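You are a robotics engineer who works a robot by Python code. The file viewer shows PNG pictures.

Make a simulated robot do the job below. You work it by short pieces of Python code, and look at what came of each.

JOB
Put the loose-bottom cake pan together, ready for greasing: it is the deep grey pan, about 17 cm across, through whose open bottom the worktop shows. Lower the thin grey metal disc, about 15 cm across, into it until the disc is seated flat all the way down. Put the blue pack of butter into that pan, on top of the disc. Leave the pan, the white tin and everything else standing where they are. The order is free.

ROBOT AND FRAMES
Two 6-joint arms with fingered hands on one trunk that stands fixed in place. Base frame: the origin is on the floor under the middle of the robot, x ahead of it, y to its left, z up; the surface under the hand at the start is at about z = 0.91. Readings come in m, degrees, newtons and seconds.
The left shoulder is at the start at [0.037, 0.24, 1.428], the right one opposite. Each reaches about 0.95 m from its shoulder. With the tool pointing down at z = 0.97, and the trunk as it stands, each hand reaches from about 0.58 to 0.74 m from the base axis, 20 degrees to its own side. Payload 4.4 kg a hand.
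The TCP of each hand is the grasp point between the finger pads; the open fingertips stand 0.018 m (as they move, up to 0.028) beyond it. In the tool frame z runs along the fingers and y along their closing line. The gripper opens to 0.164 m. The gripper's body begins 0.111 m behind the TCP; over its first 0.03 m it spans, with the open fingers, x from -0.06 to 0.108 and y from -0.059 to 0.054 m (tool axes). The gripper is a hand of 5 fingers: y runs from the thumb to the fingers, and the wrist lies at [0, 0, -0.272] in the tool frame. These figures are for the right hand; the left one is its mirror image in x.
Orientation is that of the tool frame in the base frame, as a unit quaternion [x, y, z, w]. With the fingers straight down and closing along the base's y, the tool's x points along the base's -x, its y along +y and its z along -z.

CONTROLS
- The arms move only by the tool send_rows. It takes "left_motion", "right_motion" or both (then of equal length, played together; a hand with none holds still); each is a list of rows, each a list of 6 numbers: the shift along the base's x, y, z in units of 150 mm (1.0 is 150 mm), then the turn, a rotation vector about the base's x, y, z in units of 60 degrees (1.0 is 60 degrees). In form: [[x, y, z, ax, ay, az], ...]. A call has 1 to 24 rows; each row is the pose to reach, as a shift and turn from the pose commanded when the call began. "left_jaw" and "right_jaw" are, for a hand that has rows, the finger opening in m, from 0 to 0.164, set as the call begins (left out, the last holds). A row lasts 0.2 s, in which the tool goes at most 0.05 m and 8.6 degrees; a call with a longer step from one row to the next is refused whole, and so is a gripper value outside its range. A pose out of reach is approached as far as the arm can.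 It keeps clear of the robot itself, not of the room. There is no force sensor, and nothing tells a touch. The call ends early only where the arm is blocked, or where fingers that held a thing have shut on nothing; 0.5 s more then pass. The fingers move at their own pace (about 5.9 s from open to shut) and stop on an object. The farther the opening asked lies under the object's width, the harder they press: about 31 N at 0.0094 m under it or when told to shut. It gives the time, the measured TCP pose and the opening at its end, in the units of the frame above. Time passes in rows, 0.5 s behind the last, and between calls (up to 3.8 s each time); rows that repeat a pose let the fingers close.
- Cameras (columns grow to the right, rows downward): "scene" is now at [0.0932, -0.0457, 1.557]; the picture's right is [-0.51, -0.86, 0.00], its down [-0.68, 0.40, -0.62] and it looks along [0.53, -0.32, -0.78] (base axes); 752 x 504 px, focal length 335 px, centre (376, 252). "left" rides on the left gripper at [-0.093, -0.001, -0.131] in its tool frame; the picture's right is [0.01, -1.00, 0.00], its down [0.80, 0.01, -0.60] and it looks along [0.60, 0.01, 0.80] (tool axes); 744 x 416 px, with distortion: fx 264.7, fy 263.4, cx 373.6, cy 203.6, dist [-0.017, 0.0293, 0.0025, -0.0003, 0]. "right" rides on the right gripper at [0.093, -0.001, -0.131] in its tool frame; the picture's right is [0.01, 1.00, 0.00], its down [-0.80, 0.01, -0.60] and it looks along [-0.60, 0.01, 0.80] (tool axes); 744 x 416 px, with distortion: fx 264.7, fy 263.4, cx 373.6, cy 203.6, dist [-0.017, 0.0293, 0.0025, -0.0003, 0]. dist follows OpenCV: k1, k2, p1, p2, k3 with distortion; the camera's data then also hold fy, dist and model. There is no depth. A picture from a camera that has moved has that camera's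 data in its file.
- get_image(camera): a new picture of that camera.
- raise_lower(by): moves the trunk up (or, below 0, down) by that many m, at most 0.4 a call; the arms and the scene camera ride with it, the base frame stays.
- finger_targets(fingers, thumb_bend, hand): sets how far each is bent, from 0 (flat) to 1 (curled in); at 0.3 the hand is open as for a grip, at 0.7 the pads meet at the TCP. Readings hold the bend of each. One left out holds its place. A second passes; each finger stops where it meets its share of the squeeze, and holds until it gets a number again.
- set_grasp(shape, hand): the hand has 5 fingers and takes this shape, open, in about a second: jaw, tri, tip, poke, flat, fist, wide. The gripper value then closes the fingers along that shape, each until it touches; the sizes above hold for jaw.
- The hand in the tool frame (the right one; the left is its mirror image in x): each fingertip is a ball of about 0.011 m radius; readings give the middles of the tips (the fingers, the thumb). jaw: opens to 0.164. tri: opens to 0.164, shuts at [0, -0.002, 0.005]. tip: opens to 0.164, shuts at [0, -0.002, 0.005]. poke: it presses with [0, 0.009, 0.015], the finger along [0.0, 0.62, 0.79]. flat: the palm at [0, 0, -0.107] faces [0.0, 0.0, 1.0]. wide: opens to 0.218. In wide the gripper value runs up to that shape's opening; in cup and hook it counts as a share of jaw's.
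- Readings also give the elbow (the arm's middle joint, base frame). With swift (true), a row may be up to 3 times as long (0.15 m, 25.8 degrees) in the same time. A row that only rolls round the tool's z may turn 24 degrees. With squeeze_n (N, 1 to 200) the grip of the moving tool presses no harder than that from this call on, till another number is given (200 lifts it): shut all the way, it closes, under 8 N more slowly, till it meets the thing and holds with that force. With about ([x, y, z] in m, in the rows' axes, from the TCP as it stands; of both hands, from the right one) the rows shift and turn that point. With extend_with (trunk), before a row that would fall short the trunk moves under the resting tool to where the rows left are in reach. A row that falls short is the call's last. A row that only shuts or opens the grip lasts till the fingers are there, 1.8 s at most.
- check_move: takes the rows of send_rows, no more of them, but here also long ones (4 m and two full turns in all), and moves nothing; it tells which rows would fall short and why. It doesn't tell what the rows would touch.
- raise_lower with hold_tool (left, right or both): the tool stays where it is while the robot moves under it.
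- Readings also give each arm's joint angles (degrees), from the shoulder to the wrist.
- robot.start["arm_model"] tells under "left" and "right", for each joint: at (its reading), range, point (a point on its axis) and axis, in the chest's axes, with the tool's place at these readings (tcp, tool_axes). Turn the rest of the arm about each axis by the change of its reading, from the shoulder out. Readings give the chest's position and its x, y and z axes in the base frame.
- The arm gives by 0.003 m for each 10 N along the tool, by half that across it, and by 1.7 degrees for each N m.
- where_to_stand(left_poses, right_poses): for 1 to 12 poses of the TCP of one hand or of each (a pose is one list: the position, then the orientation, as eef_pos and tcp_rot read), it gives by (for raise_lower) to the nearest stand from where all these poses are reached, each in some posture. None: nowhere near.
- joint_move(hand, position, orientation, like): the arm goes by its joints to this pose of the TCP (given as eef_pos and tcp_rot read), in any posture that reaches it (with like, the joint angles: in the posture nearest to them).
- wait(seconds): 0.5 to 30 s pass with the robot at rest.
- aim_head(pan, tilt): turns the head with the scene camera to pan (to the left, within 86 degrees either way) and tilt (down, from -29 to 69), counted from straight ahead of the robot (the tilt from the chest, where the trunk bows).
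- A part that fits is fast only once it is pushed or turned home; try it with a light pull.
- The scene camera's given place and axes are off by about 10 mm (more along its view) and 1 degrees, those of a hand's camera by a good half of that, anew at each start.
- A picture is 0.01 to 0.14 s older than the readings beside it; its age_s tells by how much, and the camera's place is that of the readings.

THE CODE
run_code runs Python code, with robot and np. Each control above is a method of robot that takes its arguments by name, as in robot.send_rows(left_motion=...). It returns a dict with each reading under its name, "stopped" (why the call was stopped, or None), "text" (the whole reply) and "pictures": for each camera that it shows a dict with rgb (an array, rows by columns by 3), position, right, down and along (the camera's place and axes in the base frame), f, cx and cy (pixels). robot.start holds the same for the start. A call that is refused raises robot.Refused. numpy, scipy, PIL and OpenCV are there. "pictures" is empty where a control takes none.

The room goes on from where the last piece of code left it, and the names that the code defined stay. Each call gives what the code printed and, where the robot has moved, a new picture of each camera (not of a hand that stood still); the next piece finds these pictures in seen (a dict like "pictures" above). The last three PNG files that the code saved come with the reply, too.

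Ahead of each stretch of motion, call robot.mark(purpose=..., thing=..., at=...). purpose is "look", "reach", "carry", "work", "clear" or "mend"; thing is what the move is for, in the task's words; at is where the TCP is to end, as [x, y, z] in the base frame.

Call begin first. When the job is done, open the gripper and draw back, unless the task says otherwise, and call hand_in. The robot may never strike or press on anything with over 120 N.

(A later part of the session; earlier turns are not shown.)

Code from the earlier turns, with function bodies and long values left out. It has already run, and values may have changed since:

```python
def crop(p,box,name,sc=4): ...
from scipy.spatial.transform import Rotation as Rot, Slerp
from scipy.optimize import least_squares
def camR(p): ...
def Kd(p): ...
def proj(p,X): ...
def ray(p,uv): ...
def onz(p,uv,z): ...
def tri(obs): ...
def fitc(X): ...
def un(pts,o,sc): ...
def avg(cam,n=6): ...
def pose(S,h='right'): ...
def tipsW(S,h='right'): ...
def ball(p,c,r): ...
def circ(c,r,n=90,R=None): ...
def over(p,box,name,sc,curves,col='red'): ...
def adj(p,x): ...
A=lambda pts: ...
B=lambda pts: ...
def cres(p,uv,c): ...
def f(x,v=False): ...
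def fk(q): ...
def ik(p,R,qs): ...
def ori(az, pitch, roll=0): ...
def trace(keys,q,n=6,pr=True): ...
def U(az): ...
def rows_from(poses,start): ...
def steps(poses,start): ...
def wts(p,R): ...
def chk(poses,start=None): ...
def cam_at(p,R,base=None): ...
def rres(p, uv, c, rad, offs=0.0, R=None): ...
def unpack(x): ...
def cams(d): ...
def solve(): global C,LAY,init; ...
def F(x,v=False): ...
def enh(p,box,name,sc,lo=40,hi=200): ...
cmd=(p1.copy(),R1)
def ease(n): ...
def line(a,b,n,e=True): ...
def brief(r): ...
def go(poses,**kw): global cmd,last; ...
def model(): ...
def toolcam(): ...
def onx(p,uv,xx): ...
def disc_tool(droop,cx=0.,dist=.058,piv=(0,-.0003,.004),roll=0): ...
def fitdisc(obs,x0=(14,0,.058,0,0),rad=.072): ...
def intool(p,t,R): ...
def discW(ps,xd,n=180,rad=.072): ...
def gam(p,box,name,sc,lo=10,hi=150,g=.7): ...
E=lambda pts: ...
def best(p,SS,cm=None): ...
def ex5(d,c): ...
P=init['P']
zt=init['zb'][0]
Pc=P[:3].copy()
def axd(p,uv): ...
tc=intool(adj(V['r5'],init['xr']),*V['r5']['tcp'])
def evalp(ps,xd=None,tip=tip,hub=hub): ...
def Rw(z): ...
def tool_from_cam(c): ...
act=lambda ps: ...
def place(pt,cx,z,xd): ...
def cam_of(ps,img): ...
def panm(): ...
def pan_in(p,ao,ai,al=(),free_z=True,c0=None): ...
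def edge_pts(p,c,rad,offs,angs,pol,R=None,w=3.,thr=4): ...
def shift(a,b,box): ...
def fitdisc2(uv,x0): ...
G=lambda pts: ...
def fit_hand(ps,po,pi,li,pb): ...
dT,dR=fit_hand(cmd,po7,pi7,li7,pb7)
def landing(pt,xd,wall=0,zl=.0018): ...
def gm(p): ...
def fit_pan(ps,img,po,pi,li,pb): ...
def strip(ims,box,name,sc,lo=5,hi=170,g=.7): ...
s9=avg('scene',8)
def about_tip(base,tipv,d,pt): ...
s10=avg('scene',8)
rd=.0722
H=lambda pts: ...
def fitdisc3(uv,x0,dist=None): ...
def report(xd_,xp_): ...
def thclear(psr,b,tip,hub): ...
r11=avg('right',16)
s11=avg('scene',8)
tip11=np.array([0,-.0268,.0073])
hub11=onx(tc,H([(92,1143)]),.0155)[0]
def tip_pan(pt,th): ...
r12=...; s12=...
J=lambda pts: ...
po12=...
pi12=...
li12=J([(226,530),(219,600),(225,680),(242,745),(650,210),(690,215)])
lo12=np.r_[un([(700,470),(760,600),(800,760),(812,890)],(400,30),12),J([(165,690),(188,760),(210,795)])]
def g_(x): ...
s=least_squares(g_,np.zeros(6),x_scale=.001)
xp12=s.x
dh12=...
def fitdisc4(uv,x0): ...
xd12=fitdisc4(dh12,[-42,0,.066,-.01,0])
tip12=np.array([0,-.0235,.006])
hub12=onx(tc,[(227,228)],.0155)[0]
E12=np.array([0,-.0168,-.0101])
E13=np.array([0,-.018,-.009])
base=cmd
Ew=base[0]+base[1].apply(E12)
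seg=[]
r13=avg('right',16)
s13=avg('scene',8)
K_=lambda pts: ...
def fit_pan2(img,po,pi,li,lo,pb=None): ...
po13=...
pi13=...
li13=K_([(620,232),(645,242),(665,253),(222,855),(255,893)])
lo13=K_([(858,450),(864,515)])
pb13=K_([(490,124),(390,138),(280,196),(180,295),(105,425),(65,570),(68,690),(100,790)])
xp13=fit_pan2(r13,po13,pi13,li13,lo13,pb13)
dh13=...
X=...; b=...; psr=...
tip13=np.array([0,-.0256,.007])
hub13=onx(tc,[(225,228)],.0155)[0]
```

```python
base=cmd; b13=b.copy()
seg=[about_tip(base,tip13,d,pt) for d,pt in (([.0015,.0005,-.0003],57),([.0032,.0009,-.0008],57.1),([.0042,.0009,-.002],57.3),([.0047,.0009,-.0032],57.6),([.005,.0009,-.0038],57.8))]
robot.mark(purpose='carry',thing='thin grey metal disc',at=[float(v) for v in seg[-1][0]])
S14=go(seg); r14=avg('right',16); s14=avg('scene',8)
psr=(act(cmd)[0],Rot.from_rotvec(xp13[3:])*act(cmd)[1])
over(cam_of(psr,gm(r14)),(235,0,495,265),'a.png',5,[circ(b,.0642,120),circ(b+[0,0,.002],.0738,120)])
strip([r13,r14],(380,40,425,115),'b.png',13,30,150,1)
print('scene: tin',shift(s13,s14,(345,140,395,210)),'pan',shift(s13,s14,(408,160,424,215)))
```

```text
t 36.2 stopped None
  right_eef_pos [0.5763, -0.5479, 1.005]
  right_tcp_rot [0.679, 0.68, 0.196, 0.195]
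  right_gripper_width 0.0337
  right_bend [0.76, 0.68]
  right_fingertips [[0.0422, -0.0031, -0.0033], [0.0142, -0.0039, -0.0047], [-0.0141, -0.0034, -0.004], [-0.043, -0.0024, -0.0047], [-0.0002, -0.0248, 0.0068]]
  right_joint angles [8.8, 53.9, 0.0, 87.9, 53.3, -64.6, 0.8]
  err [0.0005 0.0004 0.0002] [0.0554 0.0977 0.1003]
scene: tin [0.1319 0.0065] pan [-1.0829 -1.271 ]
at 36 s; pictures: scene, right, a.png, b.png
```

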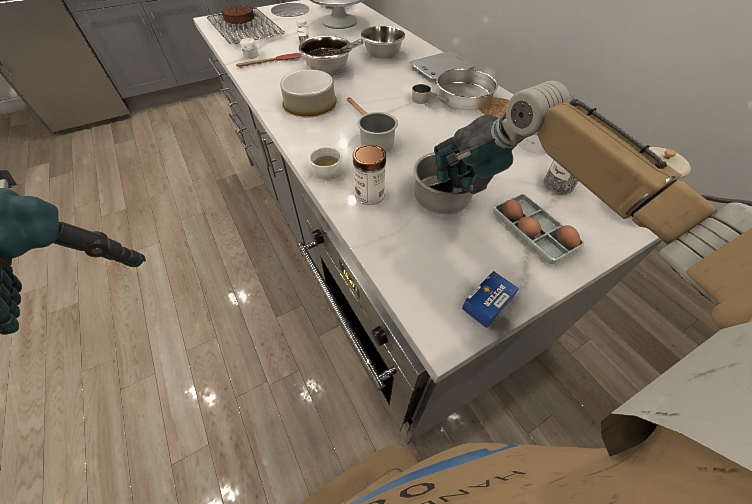

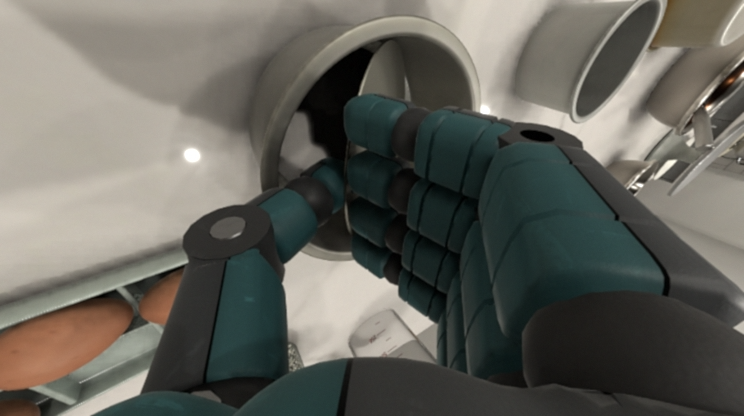

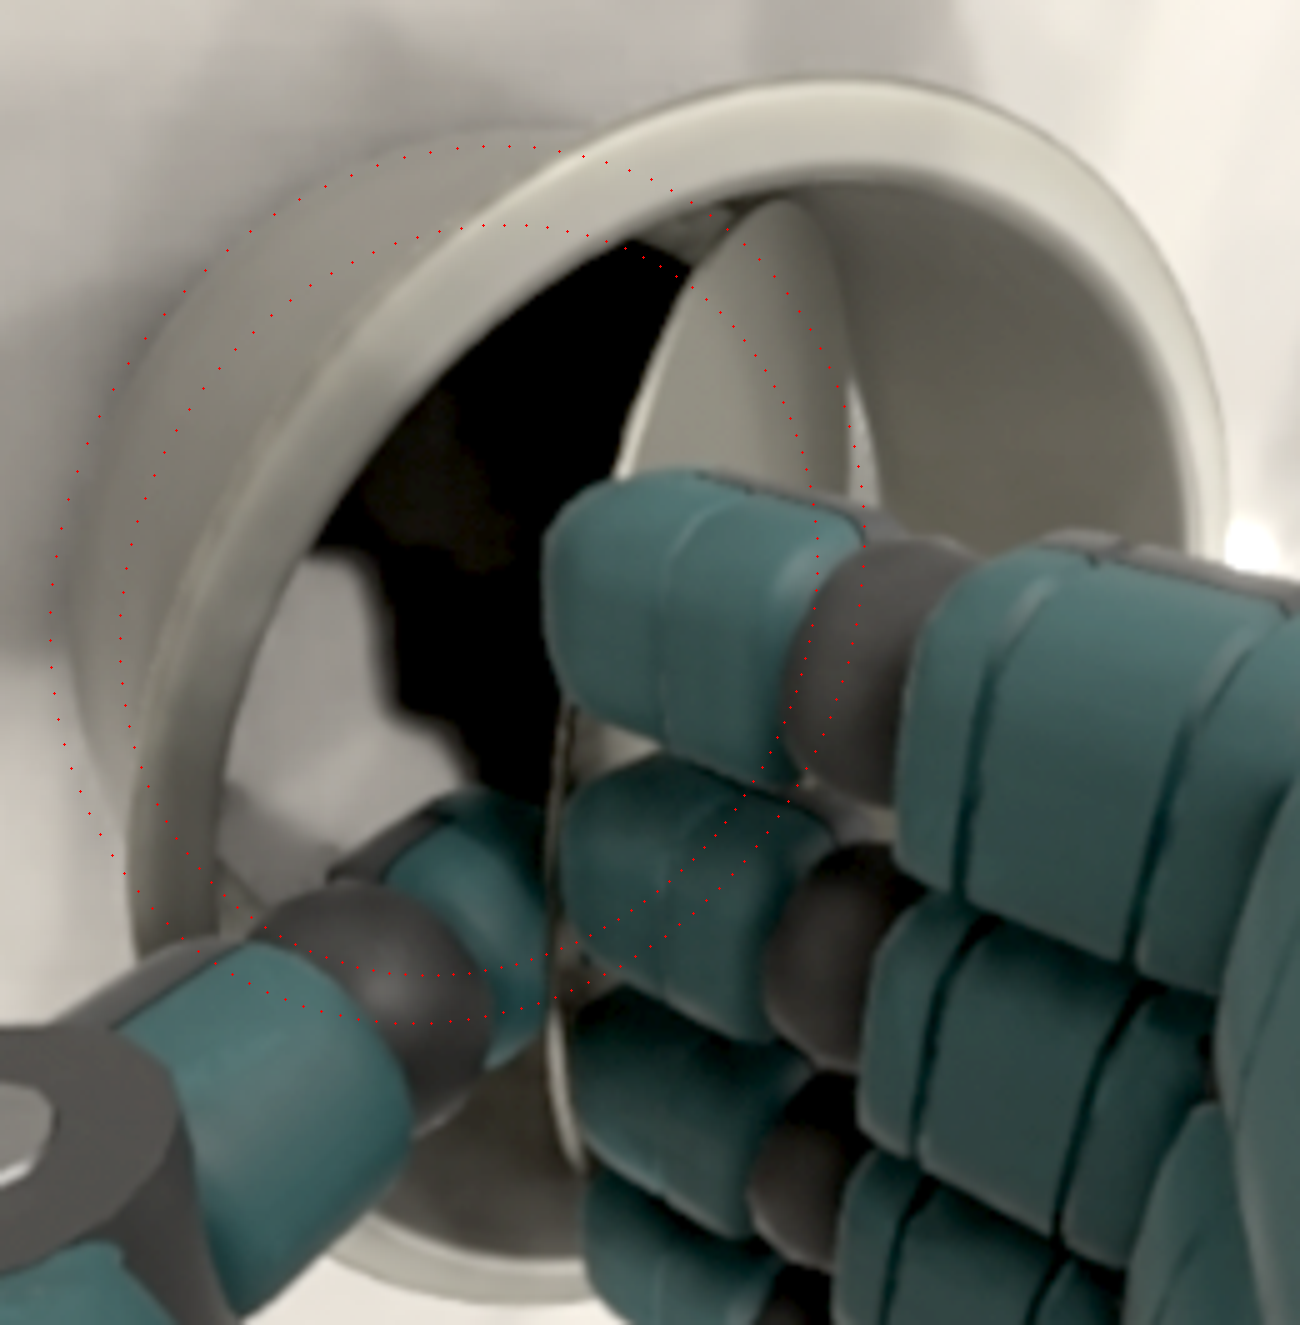

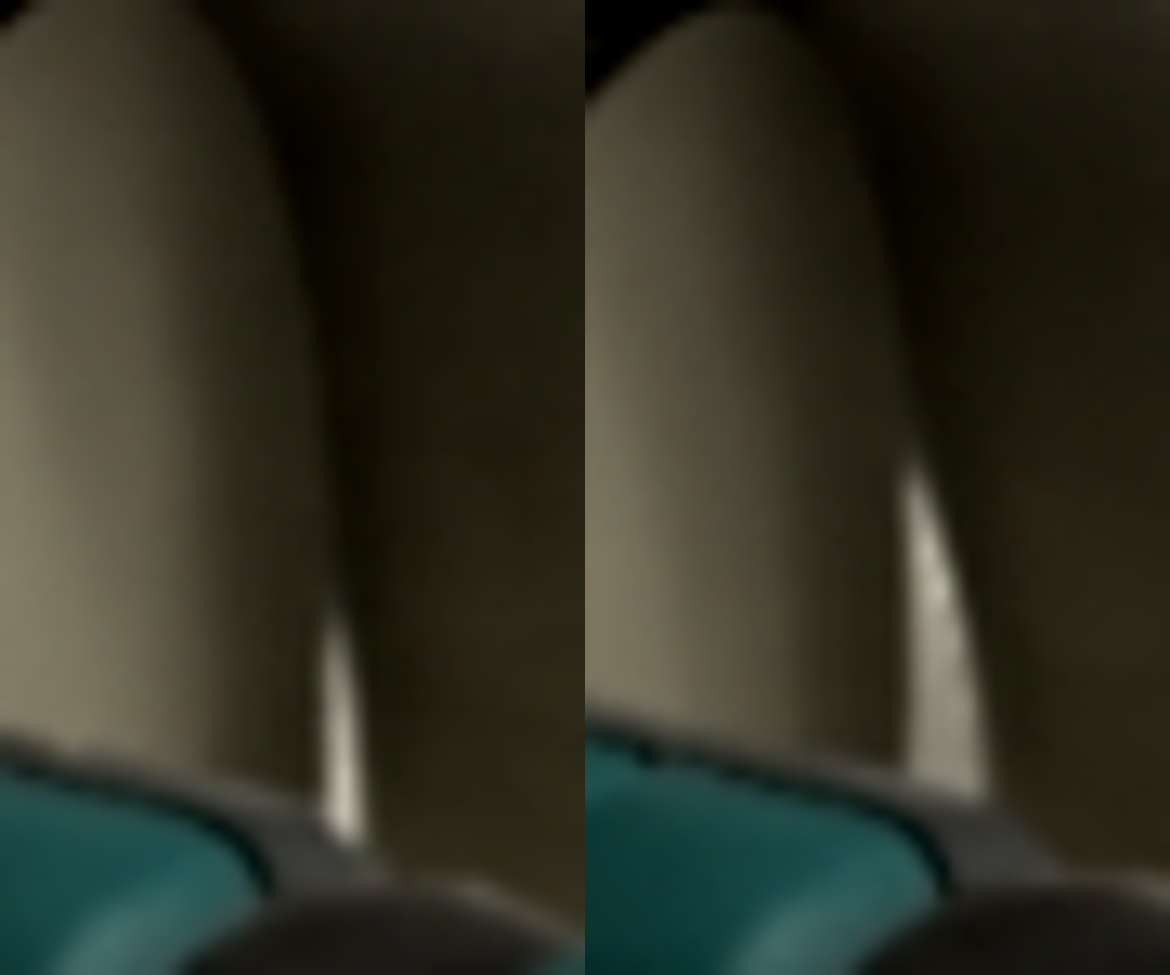

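```python
po14=K_([(840,74),(740,85),(640,114),(550,162),(940,89),(1040,138),(1130,225),(1197,345),(1227,490),(128,850),(136,950),(335,1258),(430,1292),(540,1305)])
pi14=K_([(850,171),(740,192),(620,240),(505,318),(395,432),(300,570),(238,720),(218,850),(950,191),(1050,250),(1130,350),(1182,500),(385,1221),(470,1251),(560,1260)])
li14=K_([(640,241),(665,251),(688,263),(228,868),(260,902)])
lo14=un([(945-585,540),(972-585,650),(990-585,770)],(380,40),13)
pb14=K_([(510,128),(400,146),(290,205),(190,300),(112,435),(72,580),(75,700),(105,795)])
xp14=fit_pan2(r14,po14,pi14,li14,lo14,pb14)
dh14=np.r_[K_([(783,203),(742,222),(700,270),(662,340),(633,410),(614,470),(560,710),(548,790),(544,880),(545,1030),(555,1110),(577,1165),(812,220),(833,265)]),un([(898-585,400),(908-585,600),(907-585,760)],(380,40),13)]
for d_ in (.053,.056,.059,None):
    xd14=fitdisc3(dh14,[-20,0,.058,-.013,0],d_); psr,b=report(xd14,xp14)
    X=discW(psr,xd14,721,rd); print('   high',X[X[:,2].argmax()]-b, psr[1].inv().apply(X[X[:,2].argmax()]-psr[0]))
tip14=np.array([0,-.0245,.0066]); hub14=onx(tc,[(227,227.5)],.0155)[0]; hub14[0]=0; print(hub14,thclear(psr,b,tip14,hub14))
over(cam_of(psr,gm(r14)),(380,40,425,130),'b.png',12,[circ(b+[0,0,.0015],.0642,180),circ(b+[0,0,.002],.0738,180),discW(psr,xd14,180,rd)])
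```

```text
[ 0.0162 -0.0007 -0.0005] [-0.1833 -0.1071 -0.    ] [ 1.6  1.5  1.7  1.1  1.1 -0.1 -1.2 -1.2 -0.8  1.7  1.1 -0.1 -0.9 -0.6 -0.3 -1.2 -1.3 -1.4 -1.7 -1.2 -0.8 -1.3 -1.  -1.6 -1.3  0.5 -0.6 -0.6 -0.2 -0.   0.4
  0.7  0.8  1.6  0.2  0.5  1.1  0.7  0.7 -0.1 -0.7 -1.1 -0.2  0.2 -0.1 -0.6 -0.4 -0. ]
[-18.1831  -0.0032   0.053   -0.0087  -0.3299] 1.67 [0.1176 0.0002 0.     0.0001 0.195 ]
   low [ 0.0629 -0.0005  0.0056] tilt 39.6 centre [ 0.0073 -0.0011  0.0516] walls 0.072 0.0742
   high [-0.0483 -0.0016  0.0976] [-0.0038 -0.0146 -0.0142]
[-18.3491  -0.0033   0.056   -0.0099   0.1292] 1.33 [0.1187 0.0002 0.     0.0001 0.1956]
   low [ 0.0644 -0.001   0.0033] tilt 39.4 centre [ 0.0086 -0.0013  0.0491] walls 0.0722 0.0748
   high [-0.0472 -0.0017  0.095 ] [-0.0039 -0.0151 -0.0114]
[-18.5092  -0.0034   0.059   -0.0113   0.6216] 1.0 [0.12   0.0002 0.     0.0001 0.1973]
   low [ 0.0658 -0.0021  0.001 ] tilt 39.2 centre [ 0.0099 -0.0016  0.0466] walls 0.0725 0.0753
   high [-0.046  -0.0012  0.0923] [-0.0033 -0.0155 -0.0085]
[-18.7116  -0.0035   0.0629  -0.013    1.2933] 0.74 [0.1351 0.0002 0.0011 0.0005 0.2796]
   low [ 0.0675 -0.0034 -0.0021] tilt 39.0 centre [ 0.0115 -0.002   0.0434] walls 0.073 0.076
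   high [-0.0446 -0.0006  0.0889] [-0.0028 -0.0161 -0.0048]
[ 0.     -0.0568 -0.0504] (np.float64(-0.0004), array([-0.0456,  0.0021,  0.0747]))
at 36 s; pictures: b.png
```

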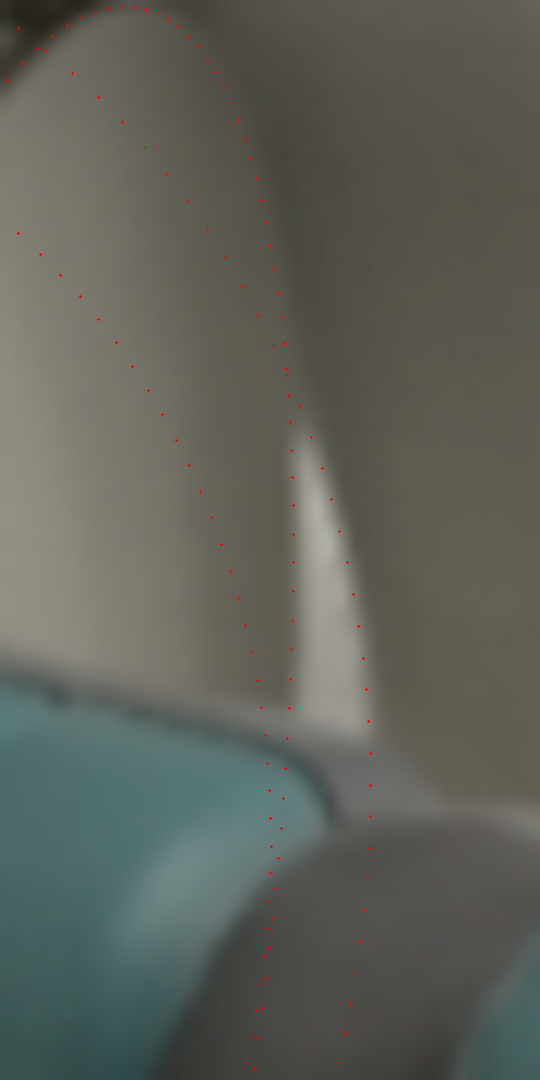

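```python
Ea=np.array([0,-.0153,-.010]); Eb=np.array([0,-.0165,-.010]); base=cmd; Ew=base[0]+base[1].apply(Ea); b14=b.copy()
def Epan(th): th=np.radians(th); return np.array([-rd*np.cos(th)+.0145*np.sin(th),0,.0018+2*rd*np.sin(th)])
from scipy.optimize import brentq
def thc(psr,b,tip,hub):
    rim=circ(b+[0,0,Pc[2]-zt],P[3],720); us=np.linspace(0,1,120); Cn=psr[0]+psr[1].apply(tip+np.outer(us,hub-tip))
    return (np.linalg.norm(Cn[:,None]-rim[None],axis=2).min(1)-(.0135+.002*us)-P[4]).min()
seg=[]
for u in ease(9):
    pt=57.8+22.2*u; R=ori(0,pt)
    mk=lambda th:(Ew+Epan(th)-Epan(39.3)+[.0007*min(1,u/.3),-.0006*u,0]-R.apply(Ea+(Eb-Ea)*u),R)
    def cl(th):
        ps=mk(th); return thc((act(ps)[0],Rot.from_rotvec(xp14[3:])*act(ps)[1]),b,tip14+(tip12-tip14)*u,hub14)-(-.0004+.0008*u)
    th=brentq(cl,33,42); seg.append(mk(th)); print(round(pt,1),round(th,2),seg[-1][0])
robot.mark(purpose='carry',thing='thin grey metal disc',at=[float(v) for v in seg[-1][0]])
S15=go(seg); r15=avg('right',16); s15=avg('scene',8)
crop(gm(r15),(265,5,545,270),'a.png',5)
strip([r12,r15],(435,40,485,115),'b.png',12,10,150,.8)
print('scene: tin',shift(s14,s15,(345,140,395,210)),'pan',shift(s14,s15,(408,160,424,215)))
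```

```text
59.2 39.05 [ 0.5758 -0.5483  1.004 ]
61.3 38.62 [ 0.5756 -0.5484  1.0025]
64.1 38.08 [ 0.5755 -0.5485  1.0006]
67.3 37.57 [ 0.575  -0.5486  0.9986]
70.5 37.09 [ 0.5745 -0.5486  0.9967]
73.7 36.66 [ 0.574  -0.5487  0.9948]
76.5 36.3 [ 0.5735 -0.5488  0.9933]
78.6 36.04 [ 0.5732 -0.5489  0.9921]
80.0 35.88 [ 0.5729 -0.5489  0.9913]
t 38.6 stopped None
  right_eef_pos [0.5758, -0.5494, 0.9967]
  right_tcp_rot [0.704, 0.705, 0.065, 0.064]
  right_gripper_width 0.0359
  right_bend [0.8, 0.66]
  right_fingertips [[0.0432, -0.011, -0.0089], [0.0133, -0.0116, -0.0085], [-0.014, -0.0113, -0.0093], [-0.043, -0.0113, -0.009], [0.0001, -0.0314, 0.0088]]
  right_joint angles [27.1, 46.8, 0.0, 69.4, 44.9, -90.6, -7.0]
  err [ 0.0029 -0.0005  0.0054] [ 0.0736 -0.4622  0.0877]
scene: tin [0.3818 0.0161] pan [0.849  1.4565]
at 39 s; pictures: scene, right, a.png, b.png
```

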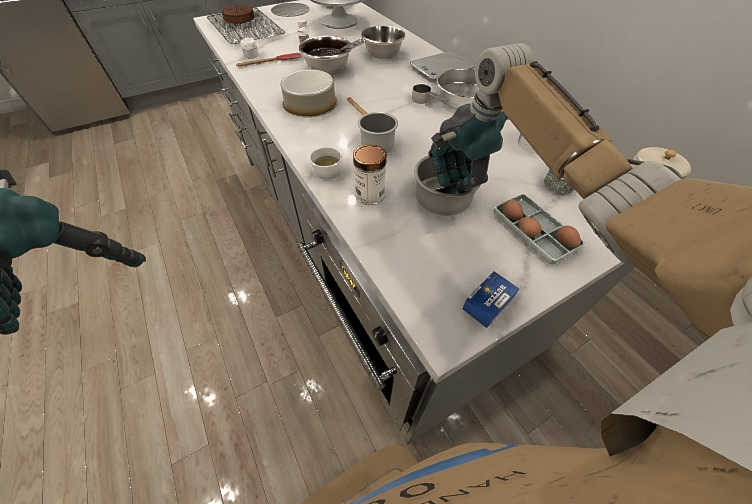

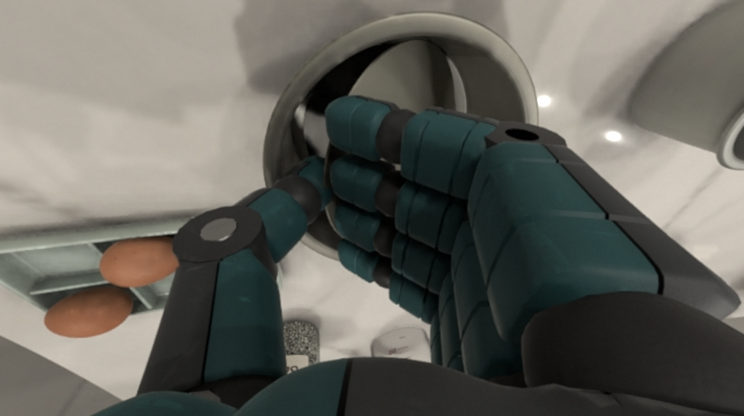

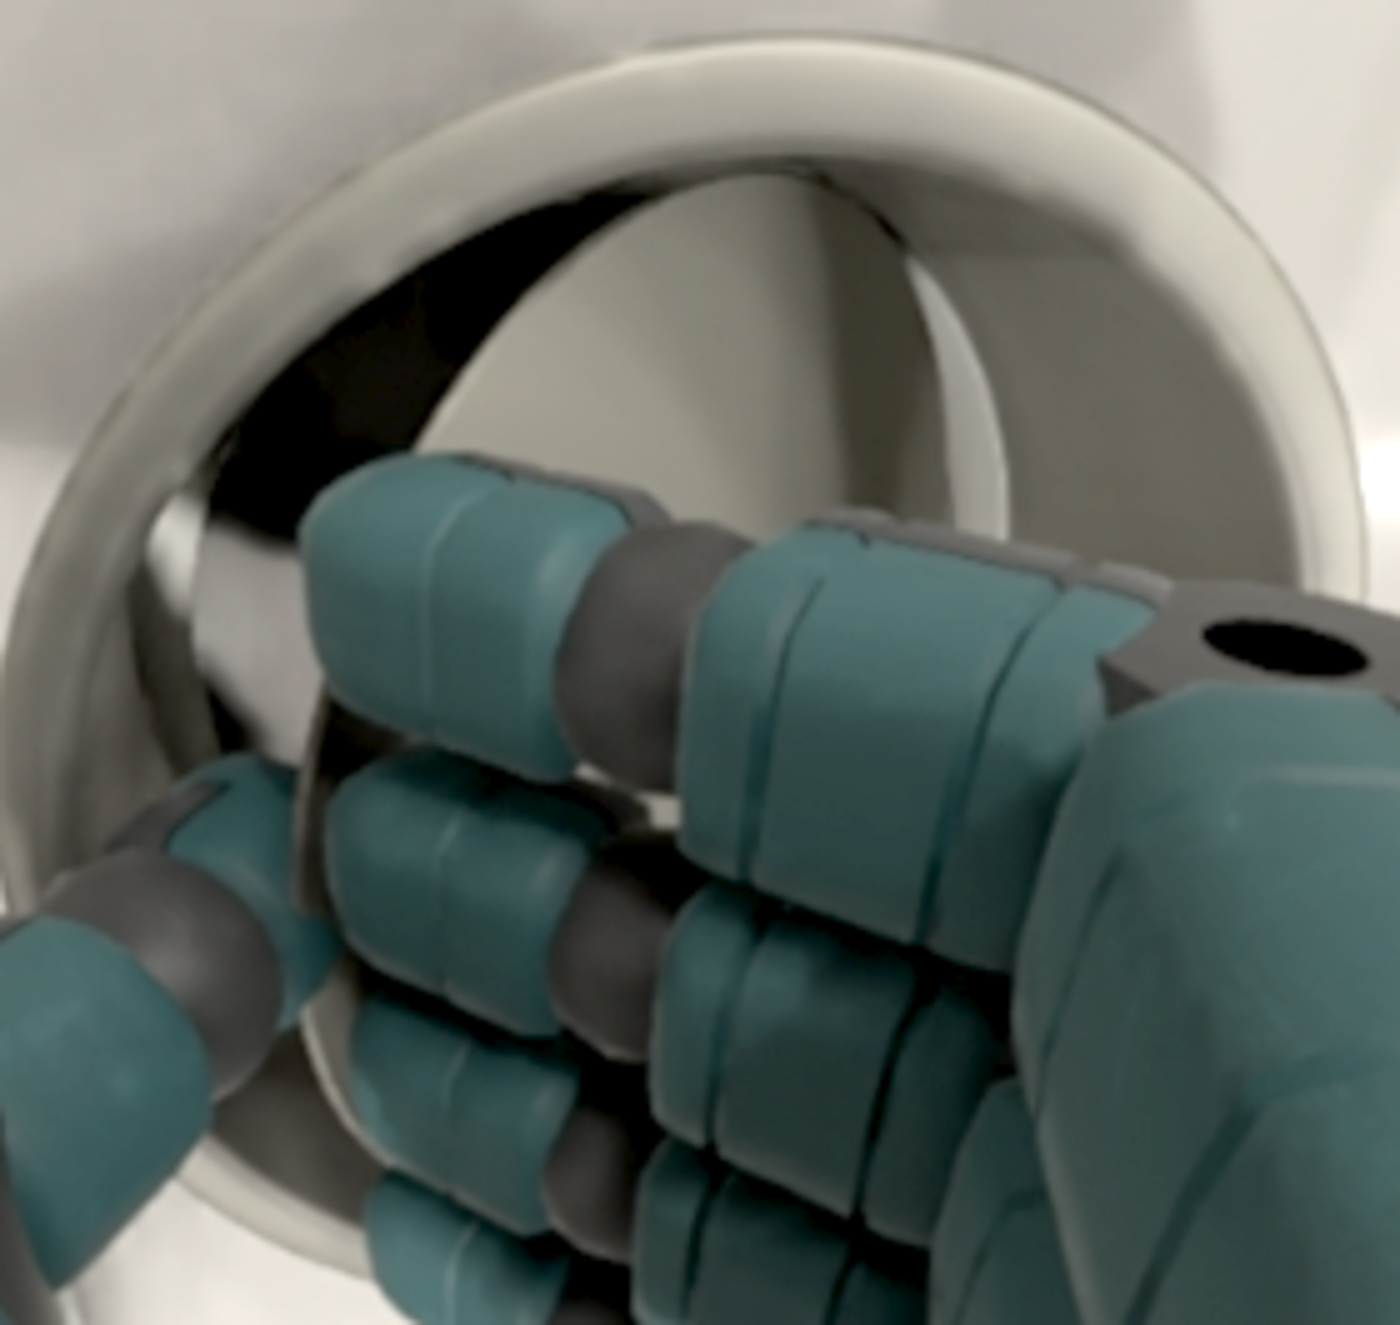

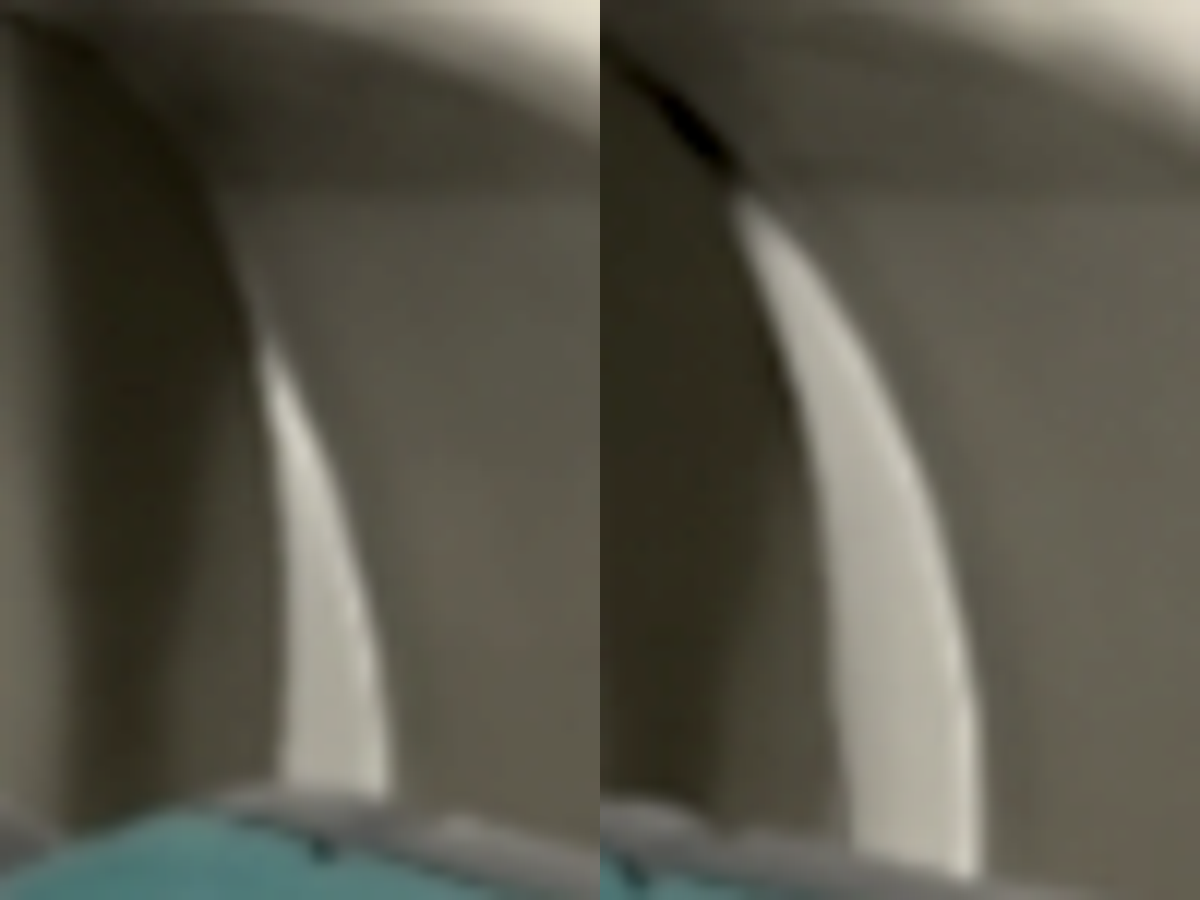

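```python
po15=J([(820,35),(690,47),(560,83),(430,140),(950,48),(1090,100),(1210,188),(1300,305),(1352,440),(1367,570),(90,470),(25,590),(0,690),(190,1192),(280,1245),(365,1276)])
pi15=J([(820,152),(660,170),(520,215),(380,298),(260,405),(165,510),(960,172),(1100,235),(1210,340),(1280,470),(1300,570),(230,1148),(300,1192),(360,1220)])
li15=J([(207,520),(194,580),(194,650),(208,720)])
lo15=np.r_[un([(790-600,230),(880-600,370),(945-600,540),(982-600,740),(985-600,850)],(435,40),12),J([(130,620),(138,690),(165,765)])]
psm=best(r15,S15)['tcp']; psm=(psm[0]+dT,psm[1]); pcam=cam_of(psm,gm(r15))
def g_(x):
    Rp=Rot.from_rotvec([x[3],x[4],0]); b=np.r_[Pc[:2],zt]+x[:3]; up=Rp.apply([0,0,1.]); c=b+up*(Pc[2]-zt)
    return np.r_[rres(pcam,po15,c,P[3],P[4],Rp)/.8,rres(pcam,pi15,c,P[3],-P[4],Rp)/1,rres(pcam,li15,b+up*.0012,.0642,0,Rp)/.4,rres(pcam,lo15,b+up*.002,.0738,0,Rp)/.4]
s=least_squares(g_,np.zeros(5),x_scale=.001); xq=s.x; print('pan base',xq[:3],'tilt',np.degrees(xq[3:]),np.round(s.fun,1))
dh15=np.r_[J([(420,440),(470,360),(540,280),(630,213),(760,172),(840,192),(895,245),(322,705),(300,790),(293,880),(302,1030),(330,1110),(372,1165)]),un([(785-600,340),(815-600,480),(830-600,620)],(435,40),12)]
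xd15=fitdisc4(dh15,[-42,0,.055,-.01,0])
X=discW(psm,xd15,721,rd); b0=np.r_[Pc[:2]+xq[:2],zt]
print('low',X[X[:,2].argmin()]-b0,'high',X[X[:,2].argmax()]-b0,psm[1].inv().apply(X[X[:,2].argmax()]-psm[0]))
Rp=Rot.from_rotvec([xq[3],xq[4],0]); bb=np.r_[Pc[:2],zt]+xq[:3]; print('ledge far inner',bb+Rp.apply([.0642,0,0])-b0)
over(pcam,(420,40,485,125),'b.png',12,[circ(bb+Rp.apply([0,0,.0012]),.0642,180,Rp),discW(psm,xd15,360,rd)])
strip([s14,s15],(405,135,500,225),'a.png',7,5,220,.8)
```

```text
tcp est [[0.5758, -0.5494, 0.9967], [0.5738, -0.5481, 0.9955]]
pan base [0.011  0.0013 0.0007] tilt [0.41   0.7994] [ 1.8  1.4  0.7  0.5  2.   1.4  0.6  0.1 -0.2 -0.  -0.   2.   2.   0.4 -0.4 -1.1 -1.2 -1.5 -1.5 -2.2 -2.5 -0.5 -1.2 -1.2 -1.2 -0.2  0.3 -0.8 -1.4 -1.4 -1.7
 -0.1  0.6  1.4 -1.  -0.4 -0.2  0.5  1.  -0.6  0.6  0.4]
[-41.2545  -0.0016   0.0501  -0.0112  -1.6411] [ 1.1  1.6  0.7 -1.3 -1.2  0.3  1.  -2.3  0.1 -0.6  0.9  0.8 -0.7  0.4 -0.3 -0.5] [0.1958 0.0004 0.0009 0.0008 0.5627]
low [0.0614 0.0013 0.0024] high [-0.0519 -0.0029  0.0919] [-0.0026 -0.0257 -0.0126]
ledge far inner [ 0.0642  0.     -0.0002]
at 39 s; pictures: b.png, a.png
```

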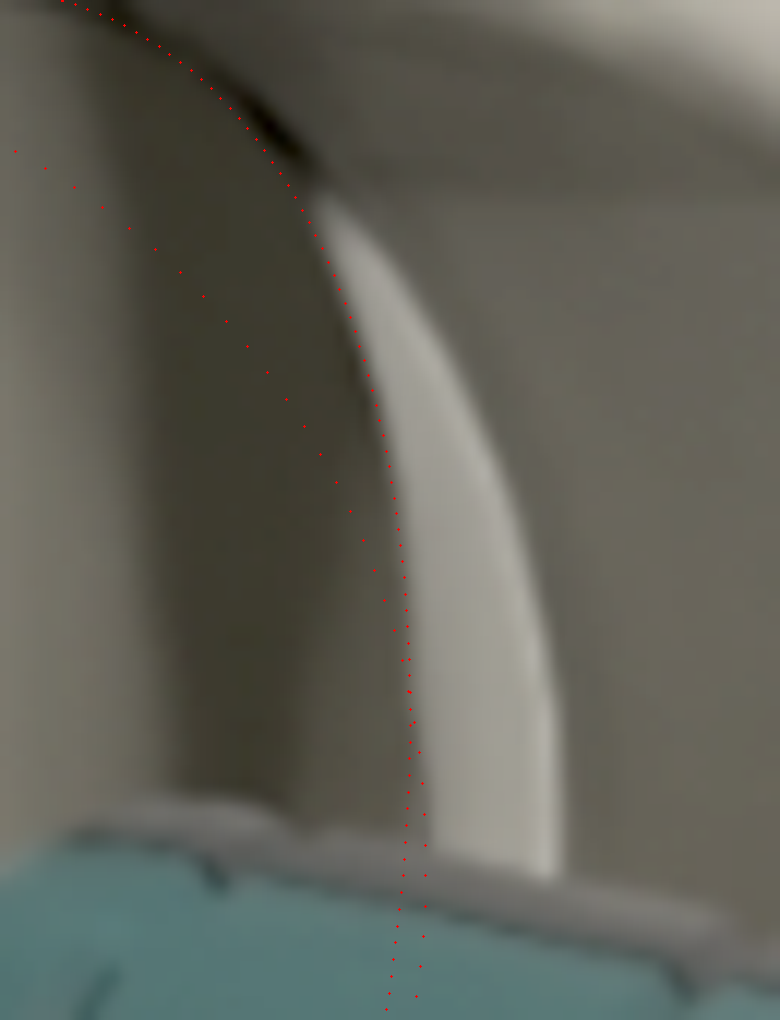

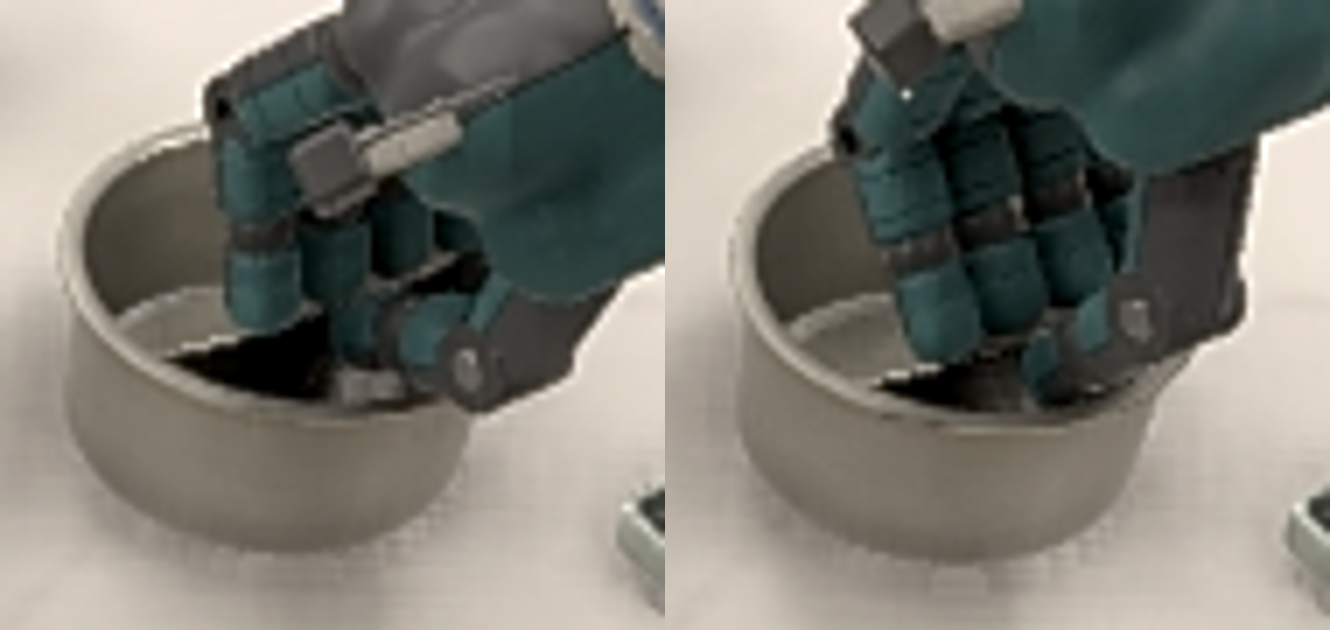

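```python
r15=avg('right',30)
for pts in (dh15[:-3],dh15[:-2]):
    x_=fitdisc4(pts,[-42,0,.055,-.01,0]); X=discW(psm,x_,721,rd); print('low',X[X[:,2].argmin()]-b0,'high',X[X[:,2].argmax()]-b0)
strip([r12,r15],(440,60,475,115),'a.png',16,55,100,1)
strip([s9,s10,s12,s15],(419,172,441,194),'b.png',14,40,170,1)
g=r15['rgb'].astype(float).mean(2)
for y in range(70,110,4): print(y,np.round(g[y,446:470]).astype(int))
print(S15['text'])
```

```text
[-41.7499  -0.0022   0.0493  -0.0104  -2.6003] [ 0.8  1.4  0.7 -1.  -0.7  0.3  0.2 -2.4  0.1 -0.5  1.2  1.  -1. ] [0.4615 0.0006 0.0012 0.0011 0.9672]
low [0.0622 0.0021 0.0038] high [-0.0517 -0.0038  0.0924]
[-41.5206  -0.002    0.0497  -0.0107  -2.2207] [ 0.9  1.5  0.6 -1.1 -0.8  0.4  0.7 -2.3  0.1 -0.5  1.1  0.9 -0.9 -0.4] [0.3024 0.0005 0.001  0.0009 0.7634]
low [0.0618 0.0018 0.0032] high [-0.0518 -0.0035  0.0922]
70 [ 25  24  23  22  44  81  94  97 100 106 106  82  56  47  45  46  48  49  50  51  50  50  50  49]
74 [ 25  25  25  25  24  43  77  93  96  97 100 105 103  78  52  46  47  47  49  50  51  51  51  51]
78 [ 25  26  27  29  29  32  52  81  93  94  95  98 101 109 104  72  50  48  47  48  49  51  51  51]
82 [ 26  26  29  31  33  34  40  62  85  91  92  94  96  99 104 106  84  57  49  48  48  50  51  52]
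86 [ 26  27  30  33  35  36  39  52  76  87  91  93  95  97  99 104 108  88  58  47  47  48  49  50]
90 [ 28  30  32  35  36  37  38  46  67  84  89  91  93  95  97  99 104 109  86  55  46  47  48  49]
94 [ 31  33  35  36  38  38  39  45  63  80  87  90  92  94  96  98  99 105 112  81  52  47  47  47]
98 [ 33  35  36  37  38  39  40  43  59  75  83  88  91  93  96  97  98  99 104 103  70  50  47  46]
102 [ 34  36  36  37  39  39  40  40  47  69  82  87  90  93  96  97  98  98 105 112  80  52  47  46]
106 [ 36  37  37  38  39  39  40  43  49  58  77  85  89  92  95  96  97  98 103 109  85  56  47  46]
time: 38.6
left_eef_pos: [0.653, 0.2412, 1.0287]
left_tcp_rot: [0.0, 1.0, 0.001, -0.002]
left_gripper_width: 0.1638
left_shape: jaw
left_bend: [0.3, 0.3]
left_fingertips: [[-0.0433, 0.0927, 0.0058], [-0.014, 0.0931, 0.0059], [0.0144, 0.0919, 0.0063], [0.043, 0.093, 0.0061], [0.0003, -0.0968, 0.0033]]
left_joint angles: [50.4, 13.7, 0.0, 60.2, 15.8, -108.7, 98.1]
left_elbow: [0.327, 0.2778, 1.2273]
right_eef_pos: [0.5758, -0.5494, 0.9967]
right_tcp_rot: [0.704, 0.705, 0.065, 0.064]
right_gripper_width: 0.0359
right_shape: fingers
right_bend: [0.8, 0.66]
right_fingertips: [[0.0432, -0.011, -0.0089], [0.0133, -0.0116, -0.0085], [-0.014, -0.0113, -0.0093], [-0.043, -0.0113, -0.009], [0.0001, -0.0314, 0.0088]]
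right_joint angles: [27.1, 46.8, 0.0, 69.4, 44.9, -90.6, -7.0]
right_elbow: [0.1989, -0.4838, 1.223]
right joints allow a turn about the tool's z of: [180.0, -160.0]
trunk travel left (down, up): [-0.672, 0.07]
chest position: [0.0103, -0.0022, 1.4194]
chest axes: [[1.0, 0.0001, -0.008], [-0.0001, 1.0, 0.0016], [0.008, -0.0016, 1.0]]
head pan, tilt: [-30.5, 51.3]
at 39 s; pictures: a.png, b.png
```

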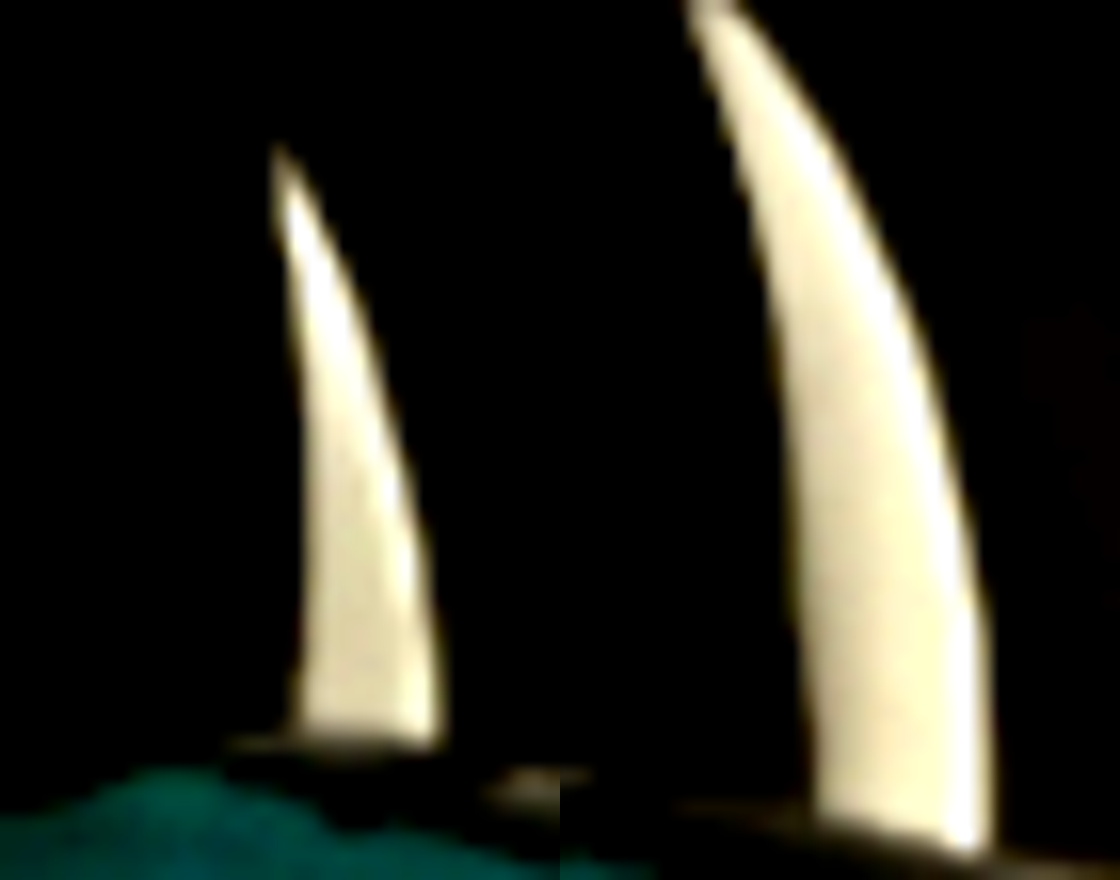

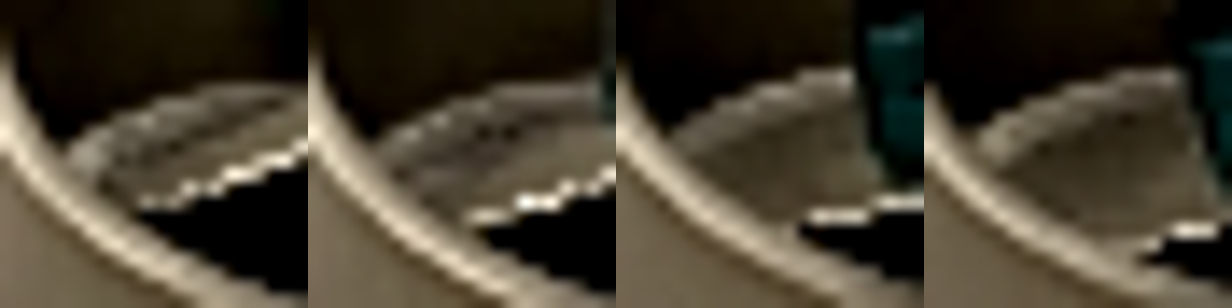

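```python
end=(np.array([.5680,-.5485,.9963]),ori(0,80))
robot.mark(purpose='clear',thing='thin grey metal disc',at=[float(v) for v in end[0]+[-.014,0,.02]])
go(line(cmd,end,3))
r=robot.finger_targets(fingers=0.64,thumb_bend=0.662,hand='right'); brief(r); S16=r
r16=avg('right',16); s16=avg('scene',8)
crop(gm(r16),(265,5,545,270),'a.png',5)
strip([s15,s16],(405,135,500,225),'b.png',7,5,220,.8)
print('scene: tin',shift(s15,s16,(345,140,395,210)),'pan',shift(s15,s16,(408,160,424,215)))
```

```text
t 39.5 stopped None
  right_eef_pos [0.5692, -0.5487, 0.9968]
  right_tcp_rot [0.704, 0.705, 0.065, 0.063]
  right_gripper_width 0.0359
  right_bend [0.8, 0.66]
  right_fingertips [[0.0432, -0.011, -0.0089], [0.0133, -0.0116, -0.0085], [-0.014, -0.0113, -0.0093], [-0.043, -0.0113, -0.009], [-0.0004, -0.0319, 0.0088]]
  right_joint angles [26.0, 47.4, 0.0, 71.3, 45.6, -91.1, -6.1]
  err [ 0.0012 -0.0002  0.0005] [ 0.1543 -0.3815  0.0948]
t 40.4 stopped None
  right_eef_pos [0.5686, -0.5482, 0.9961]
  right_tcp_rot [0.704, 0.705, 0.063, 0.062]
  right_gripper_width 0.0404
  right_bend [0.66, 0.67]
  right_fingertips [[0.0431, 0.0199, 0.0056], [0.0141, 0.0204, 0.0059], [-0.0141, 0.0205, 0.006], [-0.0431, 0.0199, 0.0067], [-0.0003, -0.0149, -0.0004]]
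  right_joint angles [26.1, 47.3, 0.0, 71.0, 45.6, -91.3, -6.2]
scene: tin [-0.1453 -0.0474] pan [0.8163 1.23  ]
at 40 s; pictures: scene, right, a.png, b.png
```

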